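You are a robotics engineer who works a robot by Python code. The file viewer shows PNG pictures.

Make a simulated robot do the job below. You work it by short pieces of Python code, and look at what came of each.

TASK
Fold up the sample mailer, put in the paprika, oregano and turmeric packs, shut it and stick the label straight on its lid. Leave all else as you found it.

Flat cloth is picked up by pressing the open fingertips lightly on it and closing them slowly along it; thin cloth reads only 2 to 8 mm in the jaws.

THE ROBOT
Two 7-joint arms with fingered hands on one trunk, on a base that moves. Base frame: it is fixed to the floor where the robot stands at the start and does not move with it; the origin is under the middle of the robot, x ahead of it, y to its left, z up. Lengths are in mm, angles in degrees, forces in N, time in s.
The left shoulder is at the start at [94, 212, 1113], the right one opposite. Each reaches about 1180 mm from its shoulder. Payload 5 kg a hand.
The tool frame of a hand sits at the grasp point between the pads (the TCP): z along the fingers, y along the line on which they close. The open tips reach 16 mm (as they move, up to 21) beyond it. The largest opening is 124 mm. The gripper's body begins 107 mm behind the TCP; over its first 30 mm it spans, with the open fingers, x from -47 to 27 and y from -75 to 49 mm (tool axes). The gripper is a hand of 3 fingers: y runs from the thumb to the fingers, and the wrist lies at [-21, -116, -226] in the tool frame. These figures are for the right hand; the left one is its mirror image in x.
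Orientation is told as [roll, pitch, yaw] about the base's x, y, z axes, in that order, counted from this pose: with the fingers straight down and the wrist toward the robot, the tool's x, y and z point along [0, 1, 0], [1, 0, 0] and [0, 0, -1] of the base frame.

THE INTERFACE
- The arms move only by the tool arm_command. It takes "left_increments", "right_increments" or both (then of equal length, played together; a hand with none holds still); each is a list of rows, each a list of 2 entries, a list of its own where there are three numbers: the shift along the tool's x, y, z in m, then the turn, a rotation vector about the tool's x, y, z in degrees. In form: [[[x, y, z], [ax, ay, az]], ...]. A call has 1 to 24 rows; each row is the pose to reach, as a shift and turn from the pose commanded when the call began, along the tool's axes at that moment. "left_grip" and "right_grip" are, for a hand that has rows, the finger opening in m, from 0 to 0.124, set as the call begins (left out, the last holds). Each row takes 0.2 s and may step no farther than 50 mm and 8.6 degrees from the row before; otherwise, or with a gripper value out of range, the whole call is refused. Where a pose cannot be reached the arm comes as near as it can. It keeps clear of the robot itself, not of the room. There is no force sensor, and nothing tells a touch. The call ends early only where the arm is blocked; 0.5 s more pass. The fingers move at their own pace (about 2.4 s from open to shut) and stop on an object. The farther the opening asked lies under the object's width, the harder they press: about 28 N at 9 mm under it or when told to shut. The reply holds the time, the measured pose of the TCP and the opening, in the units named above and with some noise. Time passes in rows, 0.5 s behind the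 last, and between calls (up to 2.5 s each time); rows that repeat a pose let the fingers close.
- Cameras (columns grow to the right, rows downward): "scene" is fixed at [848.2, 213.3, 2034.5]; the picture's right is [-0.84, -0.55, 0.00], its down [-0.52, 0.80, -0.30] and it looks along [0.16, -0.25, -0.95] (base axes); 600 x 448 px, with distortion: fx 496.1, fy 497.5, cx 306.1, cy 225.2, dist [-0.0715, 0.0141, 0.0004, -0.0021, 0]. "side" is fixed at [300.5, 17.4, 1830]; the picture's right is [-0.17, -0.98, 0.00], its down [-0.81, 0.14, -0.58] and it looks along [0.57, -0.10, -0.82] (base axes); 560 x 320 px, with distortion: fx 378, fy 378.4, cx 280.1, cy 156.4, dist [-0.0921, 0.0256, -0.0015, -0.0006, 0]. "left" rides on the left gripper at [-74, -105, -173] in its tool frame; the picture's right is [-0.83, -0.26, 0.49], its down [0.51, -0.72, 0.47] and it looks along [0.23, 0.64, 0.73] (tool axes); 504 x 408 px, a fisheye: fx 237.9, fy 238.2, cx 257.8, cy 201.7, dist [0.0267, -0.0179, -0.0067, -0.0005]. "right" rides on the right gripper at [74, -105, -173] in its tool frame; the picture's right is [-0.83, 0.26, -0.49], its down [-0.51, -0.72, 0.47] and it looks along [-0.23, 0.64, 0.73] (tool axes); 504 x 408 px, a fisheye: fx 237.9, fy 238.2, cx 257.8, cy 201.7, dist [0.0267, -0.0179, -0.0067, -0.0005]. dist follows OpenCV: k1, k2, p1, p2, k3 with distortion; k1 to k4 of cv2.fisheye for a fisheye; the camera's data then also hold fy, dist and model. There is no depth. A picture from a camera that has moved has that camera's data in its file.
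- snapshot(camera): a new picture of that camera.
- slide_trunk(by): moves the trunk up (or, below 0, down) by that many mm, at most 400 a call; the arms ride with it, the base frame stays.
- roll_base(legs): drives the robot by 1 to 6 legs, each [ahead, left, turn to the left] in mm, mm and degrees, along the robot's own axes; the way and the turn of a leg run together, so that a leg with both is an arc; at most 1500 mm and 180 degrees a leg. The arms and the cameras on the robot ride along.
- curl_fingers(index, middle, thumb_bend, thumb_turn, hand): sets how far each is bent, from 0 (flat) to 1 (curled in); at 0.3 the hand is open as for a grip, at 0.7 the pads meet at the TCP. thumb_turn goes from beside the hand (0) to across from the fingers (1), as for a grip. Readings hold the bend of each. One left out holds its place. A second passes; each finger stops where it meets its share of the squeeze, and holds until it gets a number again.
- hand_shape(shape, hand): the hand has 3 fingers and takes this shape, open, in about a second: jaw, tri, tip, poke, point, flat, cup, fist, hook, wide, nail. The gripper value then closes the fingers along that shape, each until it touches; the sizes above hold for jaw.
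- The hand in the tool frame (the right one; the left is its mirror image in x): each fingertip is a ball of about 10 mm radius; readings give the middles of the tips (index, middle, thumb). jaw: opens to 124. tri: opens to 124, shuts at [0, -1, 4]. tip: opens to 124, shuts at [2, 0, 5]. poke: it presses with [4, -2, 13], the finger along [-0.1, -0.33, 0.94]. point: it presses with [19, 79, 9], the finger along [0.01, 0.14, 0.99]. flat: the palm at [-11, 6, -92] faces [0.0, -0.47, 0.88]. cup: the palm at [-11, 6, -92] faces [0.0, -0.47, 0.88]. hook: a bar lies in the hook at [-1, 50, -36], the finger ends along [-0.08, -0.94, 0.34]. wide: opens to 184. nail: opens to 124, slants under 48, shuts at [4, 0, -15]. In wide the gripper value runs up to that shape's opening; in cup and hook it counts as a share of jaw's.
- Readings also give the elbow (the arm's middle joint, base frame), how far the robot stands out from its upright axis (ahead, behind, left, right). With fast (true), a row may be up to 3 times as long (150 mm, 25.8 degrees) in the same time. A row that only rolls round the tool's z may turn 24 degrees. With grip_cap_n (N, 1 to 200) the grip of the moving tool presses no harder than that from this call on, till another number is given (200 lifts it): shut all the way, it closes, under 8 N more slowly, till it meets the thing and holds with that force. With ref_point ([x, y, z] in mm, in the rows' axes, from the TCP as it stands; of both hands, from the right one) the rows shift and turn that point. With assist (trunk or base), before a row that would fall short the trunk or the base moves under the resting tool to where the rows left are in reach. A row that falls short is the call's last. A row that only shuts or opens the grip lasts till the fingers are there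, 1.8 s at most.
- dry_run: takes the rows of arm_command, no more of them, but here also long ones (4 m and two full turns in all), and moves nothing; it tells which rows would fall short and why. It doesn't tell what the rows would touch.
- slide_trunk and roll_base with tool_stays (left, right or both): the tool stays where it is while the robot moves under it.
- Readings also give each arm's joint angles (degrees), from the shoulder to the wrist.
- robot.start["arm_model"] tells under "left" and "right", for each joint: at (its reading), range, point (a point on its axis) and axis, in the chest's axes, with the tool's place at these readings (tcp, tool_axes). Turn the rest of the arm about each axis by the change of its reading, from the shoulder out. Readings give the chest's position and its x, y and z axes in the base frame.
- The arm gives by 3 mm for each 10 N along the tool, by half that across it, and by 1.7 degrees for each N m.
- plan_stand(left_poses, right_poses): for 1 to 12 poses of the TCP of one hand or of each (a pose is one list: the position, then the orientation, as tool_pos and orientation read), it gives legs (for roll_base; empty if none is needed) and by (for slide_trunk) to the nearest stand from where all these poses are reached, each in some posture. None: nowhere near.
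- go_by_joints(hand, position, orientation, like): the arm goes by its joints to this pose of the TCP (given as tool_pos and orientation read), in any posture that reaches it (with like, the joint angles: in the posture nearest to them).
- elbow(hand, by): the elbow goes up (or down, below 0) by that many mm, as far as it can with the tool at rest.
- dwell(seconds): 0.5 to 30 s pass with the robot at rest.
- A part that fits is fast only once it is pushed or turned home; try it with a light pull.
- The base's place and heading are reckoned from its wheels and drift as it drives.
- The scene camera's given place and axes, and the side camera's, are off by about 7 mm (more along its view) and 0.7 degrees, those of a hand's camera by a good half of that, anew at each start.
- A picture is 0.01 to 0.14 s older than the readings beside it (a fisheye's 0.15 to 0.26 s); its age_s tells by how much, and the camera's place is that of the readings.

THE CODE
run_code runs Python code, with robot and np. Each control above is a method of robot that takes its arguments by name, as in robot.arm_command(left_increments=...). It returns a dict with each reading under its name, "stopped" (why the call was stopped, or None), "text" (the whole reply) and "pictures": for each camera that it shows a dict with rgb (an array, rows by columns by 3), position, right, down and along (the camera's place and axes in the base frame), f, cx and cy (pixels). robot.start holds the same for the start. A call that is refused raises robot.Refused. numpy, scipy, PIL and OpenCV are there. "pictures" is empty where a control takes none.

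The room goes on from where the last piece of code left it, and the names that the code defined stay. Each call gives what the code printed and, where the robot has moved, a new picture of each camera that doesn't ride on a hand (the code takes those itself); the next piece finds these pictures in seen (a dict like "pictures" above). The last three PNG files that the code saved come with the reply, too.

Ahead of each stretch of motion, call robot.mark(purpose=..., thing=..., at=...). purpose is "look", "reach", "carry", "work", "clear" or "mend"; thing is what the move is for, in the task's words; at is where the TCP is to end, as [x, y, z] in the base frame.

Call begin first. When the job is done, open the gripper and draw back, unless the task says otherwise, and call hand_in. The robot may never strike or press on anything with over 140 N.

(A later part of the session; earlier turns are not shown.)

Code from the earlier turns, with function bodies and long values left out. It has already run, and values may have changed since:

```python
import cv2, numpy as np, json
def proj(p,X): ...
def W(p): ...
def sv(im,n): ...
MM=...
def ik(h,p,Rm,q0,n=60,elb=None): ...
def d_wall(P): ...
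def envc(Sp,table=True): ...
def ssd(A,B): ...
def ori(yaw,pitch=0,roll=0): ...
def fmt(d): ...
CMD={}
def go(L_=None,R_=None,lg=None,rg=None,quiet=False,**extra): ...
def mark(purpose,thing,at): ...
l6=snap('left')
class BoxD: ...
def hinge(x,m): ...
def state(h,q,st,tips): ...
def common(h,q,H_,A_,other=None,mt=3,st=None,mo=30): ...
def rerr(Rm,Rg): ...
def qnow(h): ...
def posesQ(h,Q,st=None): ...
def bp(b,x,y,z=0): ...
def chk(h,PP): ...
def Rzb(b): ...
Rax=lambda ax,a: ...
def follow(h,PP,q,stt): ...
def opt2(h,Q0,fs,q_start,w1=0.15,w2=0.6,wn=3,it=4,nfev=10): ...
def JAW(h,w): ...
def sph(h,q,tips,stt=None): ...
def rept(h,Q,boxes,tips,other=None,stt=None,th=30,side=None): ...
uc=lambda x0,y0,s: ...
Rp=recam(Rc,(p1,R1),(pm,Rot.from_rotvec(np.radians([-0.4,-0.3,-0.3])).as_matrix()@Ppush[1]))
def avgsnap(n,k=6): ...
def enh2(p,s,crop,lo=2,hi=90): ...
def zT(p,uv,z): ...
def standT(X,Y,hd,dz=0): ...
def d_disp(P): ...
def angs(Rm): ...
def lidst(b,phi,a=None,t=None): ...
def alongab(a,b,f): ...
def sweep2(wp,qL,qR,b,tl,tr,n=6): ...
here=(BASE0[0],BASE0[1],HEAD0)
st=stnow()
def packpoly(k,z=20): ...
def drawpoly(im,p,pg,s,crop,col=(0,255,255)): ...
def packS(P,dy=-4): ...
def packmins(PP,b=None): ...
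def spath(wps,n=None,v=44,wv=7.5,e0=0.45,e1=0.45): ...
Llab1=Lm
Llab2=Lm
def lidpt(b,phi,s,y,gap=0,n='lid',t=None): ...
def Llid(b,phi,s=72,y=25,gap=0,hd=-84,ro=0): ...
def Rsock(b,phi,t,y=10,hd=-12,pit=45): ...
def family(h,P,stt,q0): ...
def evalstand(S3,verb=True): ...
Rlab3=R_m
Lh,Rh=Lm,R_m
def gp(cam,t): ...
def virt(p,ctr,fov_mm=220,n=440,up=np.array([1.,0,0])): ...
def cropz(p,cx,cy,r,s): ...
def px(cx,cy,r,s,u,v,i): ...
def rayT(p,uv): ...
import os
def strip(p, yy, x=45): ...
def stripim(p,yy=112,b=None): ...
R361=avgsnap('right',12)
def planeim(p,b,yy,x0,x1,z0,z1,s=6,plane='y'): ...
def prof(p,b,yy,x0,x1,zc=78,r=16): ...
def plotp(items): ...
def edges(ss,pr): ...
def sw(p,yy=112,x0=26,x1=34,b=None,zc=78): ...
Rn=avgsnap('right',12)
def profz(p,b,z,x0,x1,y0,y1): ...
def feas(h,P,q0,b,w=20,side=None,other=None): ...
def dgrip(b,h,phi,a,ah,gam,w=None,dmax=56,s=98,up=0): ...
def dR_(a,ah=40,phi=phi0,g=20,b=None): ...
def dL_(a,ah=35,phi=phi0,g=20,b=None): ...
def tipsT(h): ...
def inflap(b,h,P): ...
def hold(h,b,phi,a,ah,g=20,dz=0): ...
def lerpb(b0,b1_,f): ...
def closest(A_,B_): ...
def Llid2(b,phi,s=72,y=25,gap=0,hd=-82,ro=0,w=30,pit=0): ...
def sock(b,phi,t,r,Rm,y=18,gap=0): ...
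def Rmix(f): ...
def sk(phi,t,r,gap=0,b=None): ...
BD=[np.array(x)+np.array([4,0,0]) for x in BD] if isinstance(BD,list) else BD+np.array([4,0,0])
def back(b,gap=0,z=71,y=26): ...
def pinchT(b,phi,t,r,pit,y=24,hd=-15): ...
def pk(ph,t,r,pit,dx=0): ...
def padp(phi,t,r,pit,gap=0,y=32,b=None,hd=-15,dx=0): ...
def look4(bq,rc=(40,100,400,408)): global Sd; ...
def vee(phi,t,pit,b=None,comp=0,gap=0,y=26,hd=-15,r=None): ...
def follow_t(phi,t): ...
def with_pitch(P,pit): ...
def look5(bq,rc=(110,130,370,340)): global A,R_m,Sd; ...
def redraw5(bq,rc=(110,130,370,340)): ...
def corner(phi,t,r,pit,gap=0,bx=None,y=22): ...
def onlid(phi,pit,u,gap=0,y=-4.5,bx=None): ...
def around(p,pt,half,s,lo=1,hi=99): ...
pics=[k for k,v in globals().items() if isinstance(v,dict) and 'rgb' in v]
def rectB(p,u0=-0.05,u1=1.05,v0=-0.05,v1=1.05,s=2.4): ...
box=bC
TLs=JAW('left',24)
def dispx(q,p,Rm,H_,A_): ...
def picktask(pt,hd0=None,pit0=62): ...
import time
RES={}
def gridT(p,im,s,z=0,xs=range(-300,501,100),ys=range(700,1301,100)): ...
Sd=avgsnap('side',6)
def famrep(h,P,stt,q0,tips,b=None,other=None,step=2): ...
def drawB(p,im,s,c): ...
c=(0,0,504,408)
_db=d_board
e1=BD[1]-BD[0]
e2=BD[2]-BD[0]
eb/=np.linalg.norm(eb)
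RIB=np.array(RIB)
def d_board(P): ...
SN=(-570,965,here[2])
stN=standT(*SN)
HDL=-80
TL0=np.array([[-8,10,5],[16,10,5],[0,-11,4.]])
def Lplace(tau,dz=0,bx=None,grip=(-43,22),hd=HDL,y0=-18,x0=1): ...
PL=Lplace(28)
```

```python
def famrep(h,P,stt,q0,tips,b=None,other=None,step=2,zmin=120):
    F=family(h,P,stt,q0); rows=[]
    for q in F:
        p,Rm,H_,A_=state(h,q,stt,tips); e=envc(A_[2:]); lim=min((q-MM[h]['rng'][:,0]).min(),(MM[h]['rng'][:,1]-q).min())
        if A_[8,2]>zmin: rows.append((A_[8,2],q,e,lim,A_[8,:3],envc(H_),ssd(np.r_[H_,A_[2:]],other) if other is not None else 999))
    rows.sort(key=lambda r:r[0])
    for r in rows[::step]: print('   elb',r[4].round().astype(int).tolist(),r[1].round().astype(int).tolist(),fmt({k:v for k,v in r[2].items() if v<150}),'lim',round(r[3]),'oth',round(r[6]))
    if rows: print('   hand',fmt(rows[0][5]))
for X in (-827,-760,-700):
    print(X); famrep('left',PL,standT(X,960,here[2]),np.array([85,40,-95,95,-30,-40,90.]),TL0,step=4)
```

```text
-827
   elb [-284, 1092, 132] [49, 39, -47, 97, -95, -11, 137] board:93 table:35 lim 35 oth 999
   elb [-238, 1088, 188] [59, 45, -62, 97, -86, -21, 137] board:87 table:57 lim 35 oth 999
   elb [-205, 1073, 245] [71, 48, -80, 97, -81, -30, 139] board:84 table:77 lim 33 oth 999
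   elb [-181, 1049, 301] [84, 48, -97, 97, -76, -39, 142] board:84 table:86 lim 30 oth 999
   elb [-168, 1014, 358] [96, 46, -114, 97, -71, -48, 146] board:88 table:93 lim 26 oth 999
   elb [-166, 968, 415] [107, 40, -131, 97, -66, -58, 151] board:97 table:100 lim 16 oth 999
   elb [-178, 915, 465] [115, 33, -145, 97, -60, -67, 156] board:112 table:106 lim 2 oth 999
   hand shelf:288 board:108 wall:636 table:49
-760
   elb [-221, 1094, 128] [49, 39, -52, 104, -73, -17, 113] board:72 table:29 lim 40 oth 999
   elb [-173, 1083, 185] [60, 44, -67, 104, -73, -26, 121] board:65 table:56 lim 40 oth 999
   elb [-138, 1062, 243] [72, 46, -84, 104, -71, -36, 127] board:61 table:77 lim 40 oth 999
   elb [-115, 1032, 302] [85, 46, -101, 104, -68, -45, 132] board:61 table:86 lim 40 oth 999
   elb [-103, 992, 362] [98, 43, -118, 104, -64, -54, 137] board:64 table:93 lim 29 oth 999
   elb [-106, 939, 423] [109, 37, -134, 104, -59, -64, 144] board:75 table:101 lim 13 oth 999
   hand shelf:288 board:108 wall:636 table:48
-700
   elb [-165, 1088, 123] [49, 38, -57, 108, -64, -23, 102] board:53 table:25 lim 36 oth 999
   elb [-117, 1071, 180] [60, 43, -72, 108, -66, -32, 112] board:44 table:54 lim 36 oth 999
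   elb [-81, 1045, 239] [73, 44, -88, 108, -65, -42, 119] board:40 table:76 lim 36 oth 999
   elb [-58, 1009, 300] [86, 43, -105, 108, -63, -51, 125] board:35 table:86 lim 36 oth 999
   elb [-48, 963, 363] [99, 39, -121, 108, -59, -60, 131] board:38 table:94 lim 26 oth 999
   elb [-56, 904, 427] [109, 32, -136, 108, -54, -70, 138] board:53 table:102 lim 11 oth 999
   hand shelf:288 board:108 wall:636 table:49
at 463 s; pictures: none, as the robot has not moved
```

```python
stF=st; SF=here; TL30=JAW('left',30)
PG=(np.array([278,417,72.])-ori(HDL,61,0)@[0,0,0],ori(HDL,61,0))
PRE=(PG[0]+np.array([-12,62,16]),PG[1])
NA,NB=11,10
q0=qnow('left'); qT=ik('left',stN[1].T@(np.array([225,480,390.])-stN[0]),stN[1].T@ori(HDL,50,0),np.array([105,35,-105,65,70,10,0.]),n=200); print(qT)
qP=ik('left',stN[1].T@(PRE[0]-stN[0]),stN[1].T@PRE[1],np.array([82,30,-88,62,50,30,20.]),n=200); print(qP)
Q0=np.r_[q0+(qT[0]-q0)*np.linspace(0,1,NA+1)[1:,None],qT[0]+(qP[0]-qT[0])*np.linspace(0,1,NB+1)[1:,None]]
bdC=BoxD(box); stM=[standT(*(np.array(SF)*(1-f)+np.array(SN)*f)) for f in (.25,.5,.75)]
def mkf(i):
    def f(q):
        stt=stF if i<NA else stN
        p,Rm,H_,A_=state('left',q,stt,TL30); Sp=np.r_[H_,A_[2:]]
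        mb=min(65,25+8*i)
        r=[common('left',q,H_,A_,None,mt=10),hinge(d_board(Sp[:,:3])-Sp[:,3],mb),hinge(bdC.d(H_).min(0),min(25,3+5*i)),hinge(d_disp(Sp[:,:3])-Sp[:,3],min(50,8+9*(NA+NB-1-i))),[hinge(A_[8,2],240)*.5]]
        if i==NA-1:
            for s1 in stM+[stN]:
                Sp=sph('left',q,TL30,s1); r+=[hinge(d_board(Sp[:,:3])-Sp[:,3],70),hinge(d_wall(Sp[:,:3])-Sp[:,3],70)]
        if i==NA+NB-1: r+=[4*(p-PRE[0]),16*rerr(Rm,PRE[1])]
        return np.concatenate(r)
    return f
t0=time.time(); QL,c=opt2('left',Q0,[mkf(i) for i in range(NA+NB)],q0,w1=.6,w2=1.5,it=3); print(c,time.time()-t0)
PA=posesQ('left',QL[:NA],stF); PB=posesQ('left',QL[NA:],stN)
for i,(q,P) in enumerate(zip(QL,PA+PB)):
    Sp=sph('left',q,TL30,stF if i<NA else stN); e=envc(Sp); print(i,P[0].round().astype(int).tolist(),np.round(angs(P[1])).astype(int).tolist(),q.round().astype(int).tolist(),fmt({k:v for k,v in e.items() if v<120}),'box',round(bdC.d(Sp).min()),'elb',state('left',q,stF if i<NA else stN,TL30)[3][8,:3].round().astype(int).tolist())
```

```text
(array([107.64672964,  63.56995332, -88.1869304 ,  95.28194532,  83.83274573,  -2.82832378,   5.1046827 ]), np.float64(0.28037544261299235))
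(array([ 76.06913302,  51.45742778, -80.91019474,  70.66470083,  55.63690111,  33.20220329,  18.38559093]), np.float64(0.12898370996063602))
81.11214239459466 3.068871259689331
0 [-77, 418, 98] [-82, 6, 0] [104, 43, -99, 77, 88, -33, 2] board:56 table:82 box 15 elb [-163, 981, 415]
1 [-68, 412, 125] [-81, 11, 0] [105, 45, -98, 79, 87, -30, 3] board:64 table:107 box 39 elb [-161, 994, 419]
2 [-58, 408, 155] [-80, 16, 0] [105, 47, -97, 80, 86, -26, 4] board:72 box 66 elb [-159, 1007, 423]
3 [-49, 405, 185] [-80, 21, 0] [105, 48, -96, 81, 85, -23, 5] board:81 box 96 elb [-158, 1020, 427]
4 [-40, 403, 217] [-79, 26, 0] [106, 50, -94, 82, 84, -20, 6] board:85 box 126 elb [-157, 1032, 430]
5 [-31, 402, 248] [-79, 31, 0] [106, 51, -93, 83, 82, -16, 7] board:89 box 157 elb [-156, 1044, 433]
6 [-22, 402, 279] [-78, 35, 0] [106, 52, -91, 84, 81, -13, 8] board:93 box 188 elb [-156, 1054, 434]
7 [-13, 404, 309] [-78, 40, 0] [106, 54, -90, 84, 80, -10, 8] board:97 box 217 elb [-156, 1064, 435]
8 [-5, 406, 334] [-78, 44, 0] [105, 55, -88, 85, 78, -6, 9] board:99 box 243 elb [-156, 1072, 434]
9 [3, 410, 354] [-78, 48, 0] [105, 55, -87, 85, 78, -3, 9] board:98 box 263 elb [-156, 1078, 432]
10 [10, 413, 363] [-77, 52, -1] [104, 56, -86, 84, 77, 0, 9] board:94 box 274 elb [-157, 1083, 427]
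11 [273, 427, 359] [-77, 54, -1] [102, 56, -86, 84, 77, 4, 9] board:117 box 380 elb [100, 1096, 420]
12 [278, 430, 344] [-77, 56, -1] [101, 56, -86, 83, 76, 7, 9] board:104 box 368 elb [99, 1097, 412]
13 [282, 433, 322] [-77, 57, 0] [99, 56, -87, 82, 75, 11, 9] board:91 box 353 elb [98, 1097, 402]
14 [285, 436, 294] [-77, 58, 0] [97, 56, -88, 81, 74, 15, 10] board:80 box 337 elb [97, 1097, 392]
15 [286, 440, 264] [-77, 59, 0] [95, 55, -89, 80, 73, 18, 10] board:78 box 320 elb [95, 1095, 380]
16 [286, 446, 230] [-77, 59, 0] [93, 55, -90, 78, 72, 22, 11] board:86 box 305 elb [93, 1093, 368]
17 [284, 452, 196] [-78, 60, 0] [91, 54, -91, 76, 71, 26, 11] board:94 box 292 elb [90, 1090, 354]
18 [280, 459, 160] [-78, 60, 0] [88, 53, -92, 75, 69, 30, 12] board:93 table:105 box 283 elb [87, 1087, 341]
19 [274, 468, 124] [-79, 61, 0] [86, 52, -93, 73, 68, 34, 13] board:96 table:67 box 277 elb [84, 1085, 327]
20 [266, 479, 88] [-80, 61, 0] [84, 52, -94, 71, 66, 38, 14] board:94 table:30 box 277 elb [79, 1083, 312]
at 463 s; pictures: none, as the robot has not moved
```

```python
for n in 'abc':
    if os.path.exists(n+'.png'): os.remove(n+'.png')
c=(40,0,220,100); im=enh2(Rp,8,c,1,99)
for X,Y,Z in [(0,1000,0),(0,1000,100),(80,1090,0),(80,1090,100),(80,1090,200),(-100,1100,0),(-100,1100,100),(-100,1100,200),(80,1200,0),(80,1200,100)]:
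    uv=(proj(Rp,W(np.array([X,Y,Z],float)))[0]-c[:2]+.5)*8; print(X,Y,Z,uv.round()); cv2.circle(im,tuple(uv.astype(int)),4,(255,0,0),-1); cv2.putText(im,f'{X},{Y},{Z}',tuple(uv.astype(int)+[3,-3]),0,.5,(255,255,0),1)
sv(im,'a.png')
tgt=np.array([80,1090,150.])
for k in pics:
    p_=globals()[k]; d=np.ravel(W(tgt))-np.array(p_['position'],float); ang=np.degrees(np.arccos(d@np.array(p_['along'])/np.linalg.norm(d))); uv=proj(p_,W(tgt))[0]
    if ang<72 and -20<uv[0]<520 and -20<uv[1]<420: print(k,round(ang),uv.round())
R_m=avgsnap('right',4); sv(enh2(R_m,2.6,(0,0,504,408),1,99),'b.png'); sv(enh2(l6,2.6,(0,0,504,408),1,99),'c.png')
```

```text
0 1000 0 [937. 197.]
0 1000 100 [899. -41.]
80 1090 0 [996.  97.]
80 1090 100 [ 970. -112.]
80 1090 200 [ 953. -318.]
-100 1100 0 [591. 269.]
-100 1100 100 [536.  53.]
-100 1100 200 [ 494. -163.]
80 1200 0 [873.  71.]
80 1200 100 [ 845. -115.]
l6 61 [  6. 224.]
at 463 s; pictures: a.png, b.png, c.png
```

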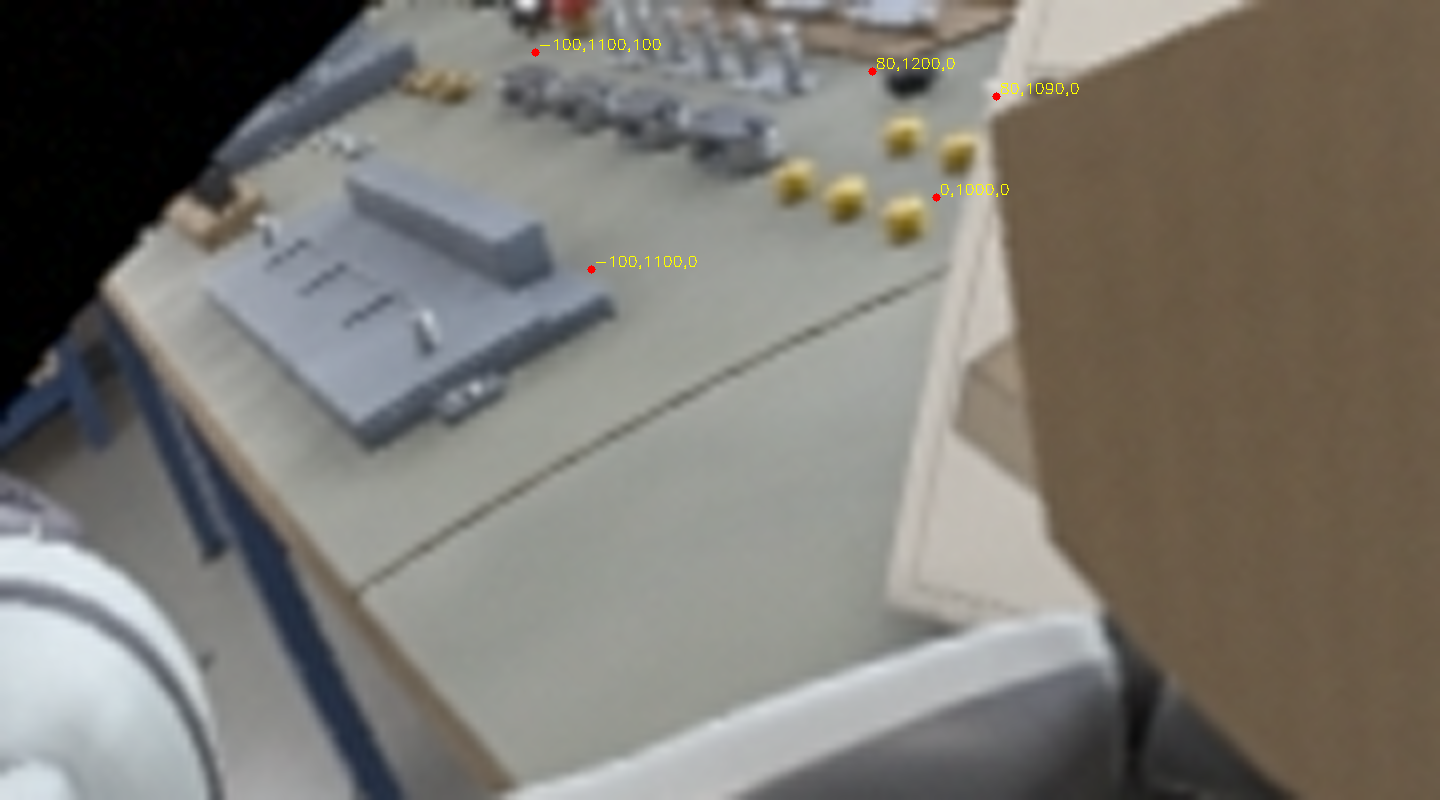

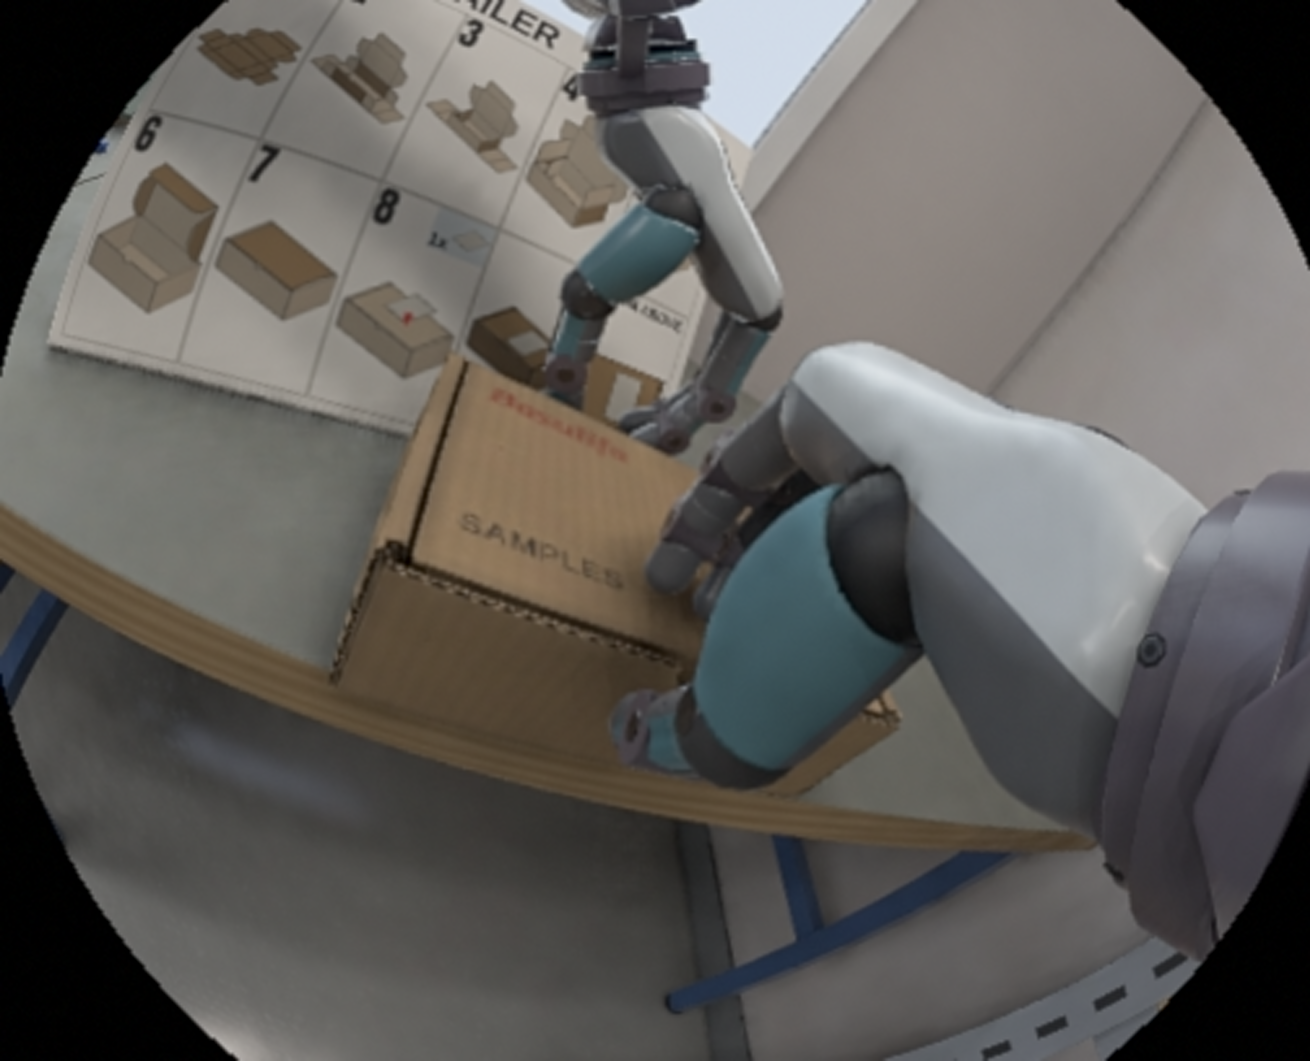

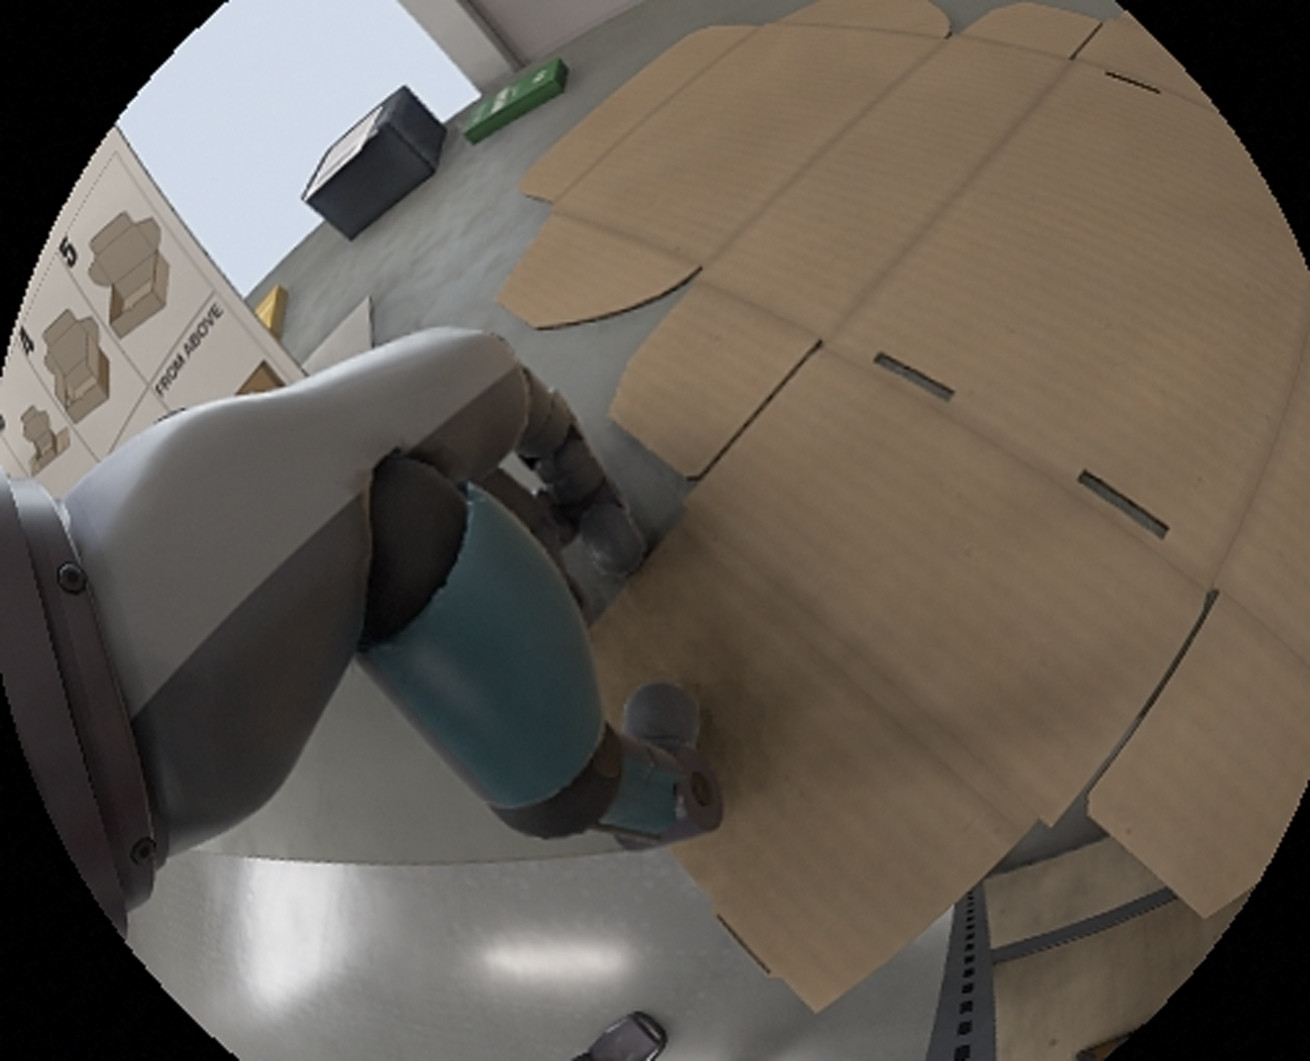

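```python
SN=(-570,948,here[2]); stN=standT(*SN); stM=[standT(*(np.array(SF)*(1-f)+np.array(SN)*f)) for f in (.25,.5,.75)]
def d_nb(P): return np.minimum(np.linalg.norm(np.c_[np.maximum(90-P[:,0],0),np.maximum(1190-P[:,1],0),np.maximum(P[:,2]-300,0)],axis=1),np.linalg.norm(np.c_[np.maximum(-240-P[:,0],0),np.maximum(980-P[:,1],0),np.maximum(P[:,2]-70,0)],axis=1))
NA,NB=10,9
Q0=np.array([np.interp(np.r_[np.linspace(0,10,NA+1)[1:]+0,10+np.linspace(0,10,NB+1)[1:]],np.arange(21),QL[:,k]) for k in range(7)]).T
def mkf(i):
    def f(q):
        stt=stF if i<NA else stN
        p,Rm,H_,A_=state('left',q,stt,TL30); Sp=np.r_[H_,A_[2:]]
        r=[common('left',q,H_,A_,None,mt=10),hinge(d_board(Sp[:,:3])-Sp[:,3],min(62,25+8*i)),hinge(d_nb(Sp[:,:3])-Sp[:,3],50),hinge(bdC.d(H_).min(0),min(25,3+5*i)),hinge(d_disp(Sp[:,:3])-Sp[:,3],min(50,8+9*(NA+NB-1-i))),[hinge(A_[8,2],240)*.5]]
        if i==NA-1:
            for s1 in stM+[stN]:
                Sp=sph('left',q,TL30,s1); r+=[hinge(d_board(Sp[:,:3])-Sp[:,3],55),hinge(d_wall(Sp[:,:3])-Sp[:,3],70)]
            r+=[[.3*(p[2]-350),.2*(p[1]-440),.2*(p[0]-10)]]
        if i==NA+NB-1: r+=[4*(p-PRE[0]),16*rerr(Rm,PRE[1])]
        return np.concatenate(r)
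    return f
QL,c=opt2('left',Q0,[mkf(i) for i in range(NA+NB)],q0,w1=.6,w2=1.5,it=3); print(c)
PA=posesQ('left',QL[:NA],stF); PB=posesQ('left',QL[NA:],stN)
PA=spath([CMD['left']]+PA[1::2],n=NA,e0=.5,e1=.5); QA,e=follow('left',PA,q0,stF); print(e,chk('left',PA))
def repL(Q,PP,stt,tips=TL30):
    for i,(q,P) in enumerate(zip(Q,PP)):
        Sp=sph('left',q,tips,stt); e=envc(Sp); print(i,P[0].round().astype(int).tolist(),np.round(angs(P[1])).astype(int).tolist(),q.round().astype(int).tolist(),fmt({k:v for k,v in e.items() if v<120}),'box',round(bdC.d(Sp).min()),'nb',round((d_nb(Sp[:,:3])-Sp[:,3]).min()),'disp',round((d_disp(Sp[:,:3])-Sp[:,3]).min()))
repL(QA,PA,stF); repL(QL[NA:],PB,stN)
RPK=(np.array([-290,385,190.]),ori(-10,8,0)); P0=CMD['right']
RA=spath([P0,(P0[0]+[-8,-3,45],ori(-13,17,0)),RPK],n=6); RA+=[RA[-1]]*(NA-6)
QR,e=follow('right',RA,qnow('right'),stF); print(e,chk('right',RA))
rept('right',QR[:6],box,JAW('right',56),other=[sph('left',q,TL30,stF) for q in QA],th=20)
print(sweep2([SF,SN],QA[-1],QR[-1],box,TL30,JAW('right',60),n=12), min(ssd(sph('right',QR[-1],JAW('right',60),stN),sph('left',q,TL30,stN)) for q in QL[NA-1:]))
```

```text
185.1953076176286
0.2951994339551584 (37, np.float64(6.3))
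0 [-74, 421, 92] [-82, 5, 0] [105, 43, -100, 76, 88, -34, 1] board:51 table:77 box 15 nb 240 disp 307
1 [-61, 417, 120] [-82, 9, -1] [105, 45, -99, 78, 87, -31, 1] board:55 table:103 box 41 nb 244 disp 299
2 [-46, 415, 154] [-81, 15, -2] [106, 47, -97, 79, 87, -28, 0] board:61 box 74 nb 236 disp 293
3 [-34, 414, 189] [-81, 20, -3] [106, 49, -95, 80, 87, -24, -1] board:69 box 107 nb 228 disp 293
4 [-23, 414, 224] [-81, 26, -3] [106, 51, -94, 82, 87, -20, -1] board:77 box 141 nb 220 disp 301
5 [-14, 416, 260] [-80, 32, -3] [106, 53, -92, 83, 87, -16, -3] board:86 box 175 nb 213 disp 315
6 [-6, 419, 295] [-80, 38, -3] [106, 55, -90, 84, 88, -12, -4] board:93 box 209 nb 207 disp 330
7 [2, 425, 327] [-79, 44, -3] [105, 56, -88, 86, 89, -6, -5] board:96 box 239 nb 202 disp 343
8 [10, 430, 343] [-77, 49, -3] [103, 57, -87, 86, 88, -1, -4] board:90 box 256 nb 197 disp 347
9 [15, 433, 349] [-77, 52, -2] [101, 58, -85, 86, 90, 2, -6] board:82 box 262 nb 192 disp 347
0 [276, 427, 337] [-76, 55, -1] [109, 58, -98, 86, 93, 11, -4] board:98 box 362 nb 79 disp 231
1 [280, 426, 315] [-76, 56, 0] [107, 57, -99, 85, 91, 15, -2] board:82 box 344 nb 74 disp 209
2 [282, 427, 286] [-76, 57, 0] [105, 56, -101, 83, 90, 19, 0] board:69 box 325 nb 69 disp 180
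3 [282, 429, 254] [-76, 58, 1] [103, 55, -102, 82, 88, 24, 2] board:67 box 306 nb 65 disp 148
4 [281, 433, 221] [-76, 59, 1] [101, 55, -104, 80, 86, 28, 3] board:78 box 289 nb 61 disp 114
5 [279, 440, 187] [-77, 60, 1] [99, 54, -106, 78, 84, 32, 5] board:85 box 277 nb 57 disp 80
6 [276, 450, 153] [-77, 60, 1] [97, 53, -108, 76, 82, 36, 7] board:84 table:99 box 270 nb 54 disp 47
7 [272, 462, 121] [-79, 61, 0] [96, 52, -110, 74, 80, 40, 9] board:87 table:64 box 270 nb 50 disp 20
8 [266, 479, 88] [-80, 61, 0] [94, 52, -112, 72, 77, 45, 11] board:94 table:30 box 277 nb 46 disp 25
0.20823373749638713 (27, np.float64(3.4))
0 [-77, 18, 94] [110, 30, -115, 101, 18, -34, 86] shelf:41 | F:19#26 lid:14#13
1 [-80, 17, 115] [115, 30, -117, 102, 25, -32, 83] shelf:42 | 
2 [-87, 13, 141] [122, 28, -122, 102, 35, -29, 79]  | 
3 [-96, 4, 164] [129, 27, -127, 101, 46, -25, 74]  | 
4 [-105, -5, 181] [134, 25, -133, 100, 56, -21, 68]  | 
5 [-111, -12, 190] [138, 23, -137, 100, 62, -18, 65]  | 
{'left': [490, 52, 151, 262, 315], 'right': [87, 52, 414, 92, 171]} 225.1940371938838
at 463 s; pictures: none, as the robot has not moved
```

```python
for n in 'abc':
    if os.path.exists(n+'.png'): os.remove(n+'.png')
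ims=[]
for p_ in (R_m,R361,Rn):
    c=(0,0,110,130); im=enh2(p_,6,c,1,99)
    for X,Y,Z in [(0,1000,0),(80,1090,0),(80,1090,200),(200,1000,0),(200,1000,200),(200,1100,0),(200,1100,200)]:
        uv=(proj(p_,W(np.array([X,Y,Z],float)))[0]-c[:2]+.5)*6
        if abs(uv).max()<3000: cv2.circle(im,tuple(uv.astype(int)),4,(255,0,0),-1); cv2.putText(im,f'{X},{Y},{Z}',tuple(uv.astype(int)+[3,-3]),0,.5,(255,255,0),1)
    ims.append(im)
sv(np.hstack(ims),'a.png')
sv(enh2(Llab1,2.4,(0,0,504,408),1,99),'b.png'); sv(enh2(Lh,2.4,(0,0,504,408),1,99),'c.png')
```

```text
at 463 s; pictures: a.png, b.png, c.png
```

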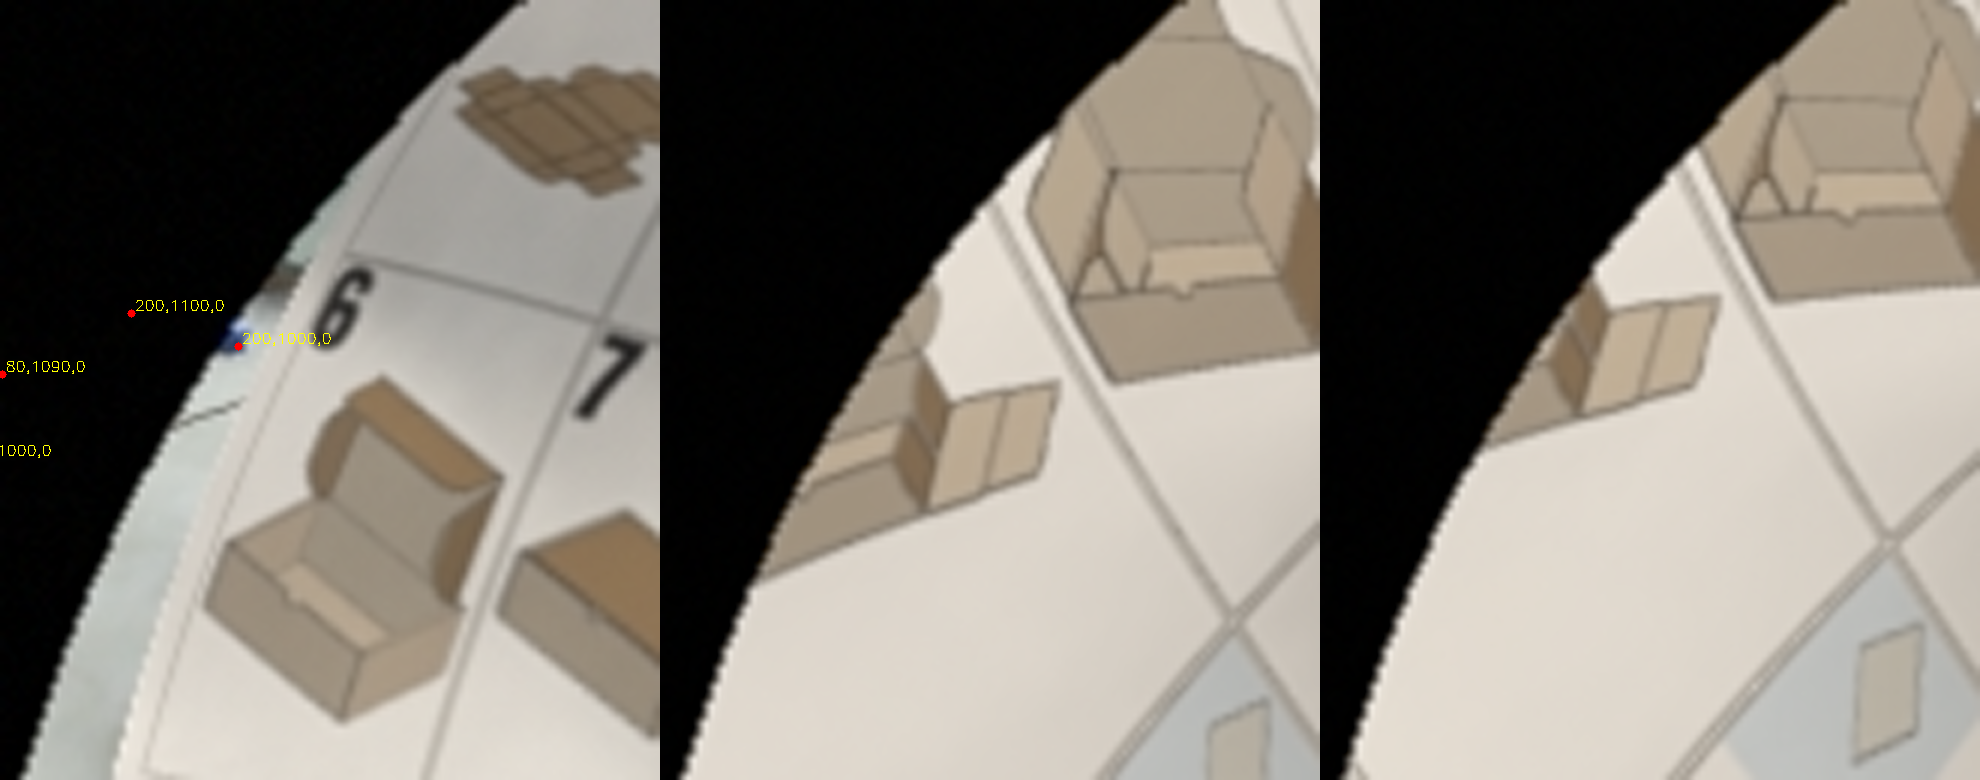

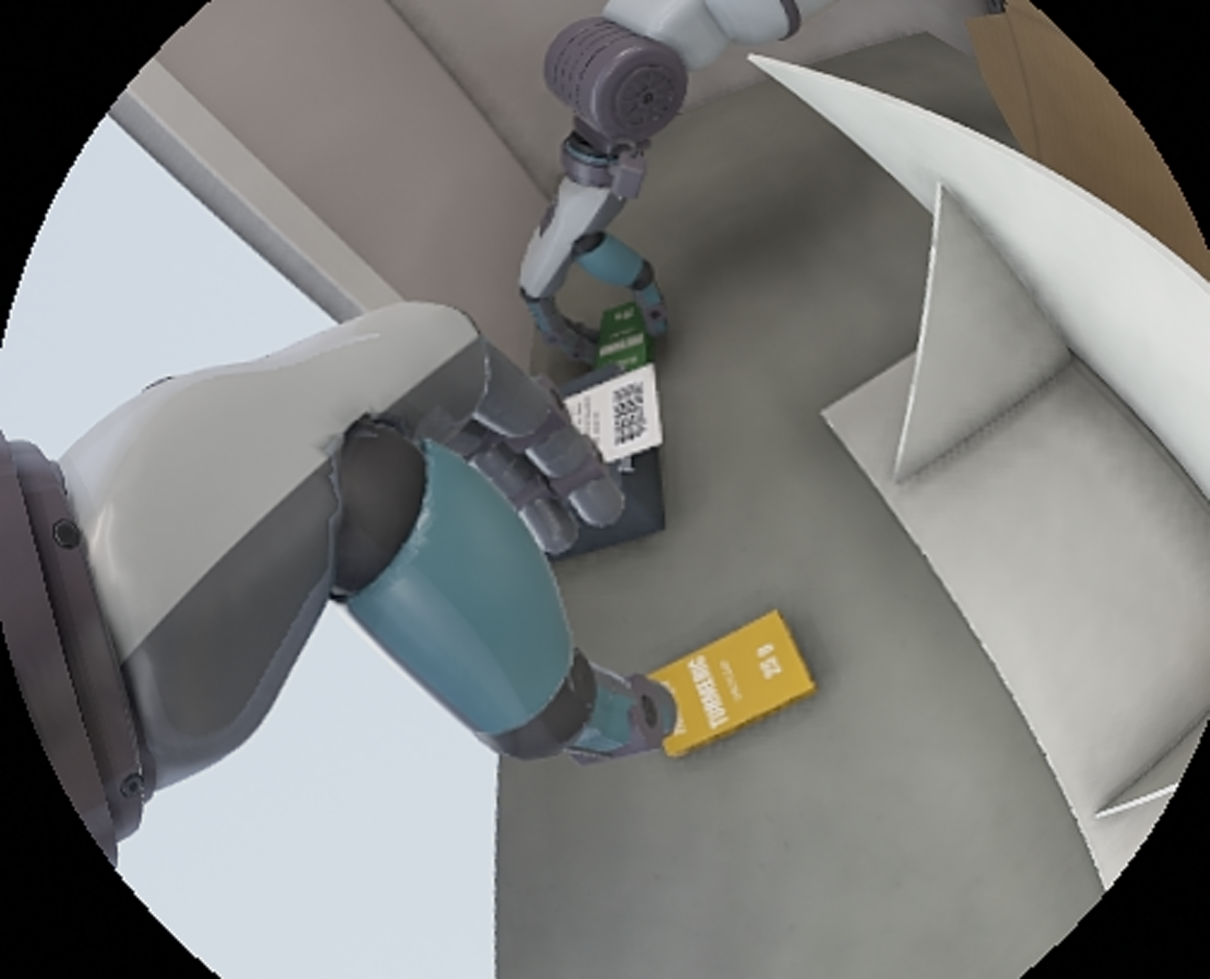

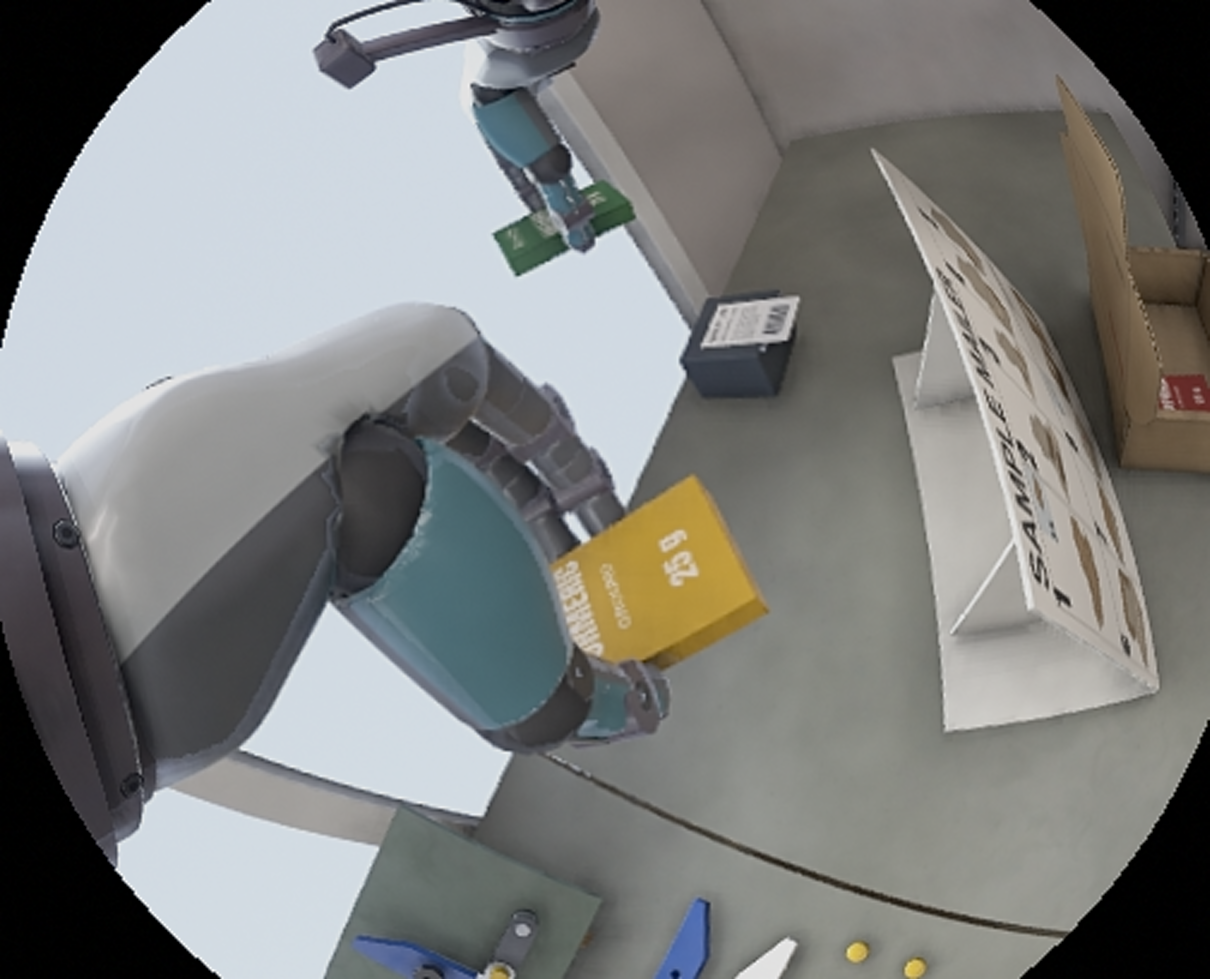

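```python
def d_nb(P): return np.minimum(np.linalg.norm(np.c_[np.maximum(270-P[:,0],0),np.maximum(1010-P[:,1],0),np.maximum(P[:,2]-300,0)],axis=1),np.linalg.norm(np.c_[np.maximum(-240-P[:,0],0),np.maximum(980-P[:,1],0),np.maximum(P[:,2]-70,0)],axis=1))
QL,c=opt2('left',Q0,[mkf(i) for i in range(NA+NB)],q0,w1=.6,w2=1.5,it=3,wn=5); print(c)
PA=posesQ('left',QL[:NA],stF); PA=spath([CMD['left']]+PA[1::2],n=NA,e0=.5,e1=.5); QA,e=follow('left',PA,q0,stF); print(e,chk('left',PA))
repL(QA,PA,stF)
PB=posesQ('left',QL[NA:],stN); QB,e=follow('left',PB,QA[-1],stN); repL(QB,PB,stN)
RPK=(np.array([-292,385,180.]),ori(-12,16,0)); P0=CMD['right']
RA=spath([P0,(P0[0]+[-8,-3,45],ori(-14,20,0)),RPK],n=6); RA+=[RA[-1]]*(NA-6)
QR,e=follow('right',RA,qnow('right'),stF); print(e,chk('right',RA),QR[-1].round())
sw=sweep2([SF,SN],QA[-1],QR[-1],box,TL30,JAW('right',60),n=12); print(sw)
assert e<1 and min(sw['left'])>45 and min(sw['right'])>38 and chk('left',PA)[1]<8.3
mark('clear','lid of the mailer',PA[-1][0])
go(PA,RA,rg=60)
bq=lidst(box,0,89,88); look5(bq,(100,100,420,408))
```

```text
91.13340807798559
0.10626778663664378 (36, np.float64(6.2))
0 [-76, 419, 90] [-82, 5, 0] [104, 43, -100, 76, 88, -34, 2] board:51 table:75 box 13 nb 238 disp 307
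1 [-64, 414, 115] [-81, 10, 0] [104, 45, -99, 78, 87, -30, 3] board:55 table:97 box 34 nb 240 disp 301
2 [-50, 409, 146] [-80, 16, 0] [105, 47, -97, 79, 85, -25, 4] board:61 box 64 nb 241 disp 293
3 [-37, 407, 180] [-79, 22, 0] [105, 49, -96, 81, 84, -21, 5] board:68 box 97 nb 244 disp 292
4 [-25, 407, 215] [-78, 28, 0] [105, 51, -94, 82, 83, -16, 6] board:73 box 130 nb 246 disp 297
5 [-15, 409, 249] [-78, 34, 0] [105, 52, -92, 83, 81, -12, 6] board:76 box 164 nb 249 disp 308
6 [-6, 414, 284] [-78, 40, 0] [104, 54, -91, 84, 81, -8, 7] board:80 box 198 nb 251 disp 324
7 [3, 421, 318] [-77, 46, 0] [104, 56, -89, 85, 80, -3, 7] board:82 box 230 nb 252 disp 336
8 [10, 429, 339] [-77, 51, 0] [103, 57, -88, 86, 79, 2, 7] board:77 box 251 nb 250 disp 344
9 [14, 434, 349] [-77, 54, 0] [102, 58, -87, 86, 79, 6, 7] board:72 box 261 nb 247 disp 348
0 [275, 429, 342] [-77, 57, 0] [101, 58, -88, 85, 78, 10, 7] board:99 box 363 nb 76 disp 236
1 [277, 430, 324] [-77, 58, 0] [100, 58, -88, 84, 77, 13, 8] board:86 box 348 nb 68 disp 218
2 [277, 430, 299] [-78, 60, 0] [98, 57, -89, 83, 76, 17, 8] board:74 box 331 nb 60 disp 192
3 [276, 432, 268] [-78, 60, 0] [96, 57, -90, 82, 75, 21, 9] board:69 box 312 nb 54 disp 161
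4 [275, 435, 235] [-78, 61, 0] [94, 56, -92, 80, 73, 25, 10] board:77 box 295 nb 51 disp 127
5 [272, 441, 199] [-79, 61, 0] [92, 55, -93, 78, 72, 28, 11] board:86 box 281 nb 50 disp 92
6 [270, 450, 162] [-79, 61, 0] [89, 54, -94, 76, 71, 32, 12] board:86 table:103 box 273 nb 50 disp 55
7 [268, 463, 125] [-79, 61, 0] [87, 54, -95, 74, 69, 35, 12] board:91 table:66 box 271 nb 50 disp 24
8 [266, 479, 88] [-80, 61, 0] [85, 53, -97, 72, 68, 39, 13] board:94 table:30 box 277 nb 49 disp 25
0.051752052781482615 (25, np.float64(1.7)) [ 127.   32. -124.  104.   39.  -26.   76.]
{'left': [492, 52, 151, 261, 312], 'right': [44, 52, 423, 76, 156]}
t 465.9 stopped: None base [-14.4, -46.7, -0.6]
left T [ 11.8 432.6 348.8] [  0.4 -54.3 -77.7] w 29.8 wide q [108  58 -96  86  86   9   3] elb [-158. 1101.  445.]
right T [-292.5  383.8  180.5] [ -0.1 -16.2 -11.9] w 59.3 jaw q [ 127   33 -124  104   38  -26   76] elb [-859.  317.  558.]
  left meas-cmd [-2.2 -1.  -0. ] [-0.   0.2 -0.1] tips [[-9, 24, 5], [15, 25, 5], [1, -26, 4]]
  right meas-cmd [-0.5 -1.2  0.5] [-0.1 -0.2  0.1] tips [[8, 39, 5], [-16, 40, 5], [0, -41, 3]]
at 466 s; pictures: scene, side, a.png, b.png, c.png
```

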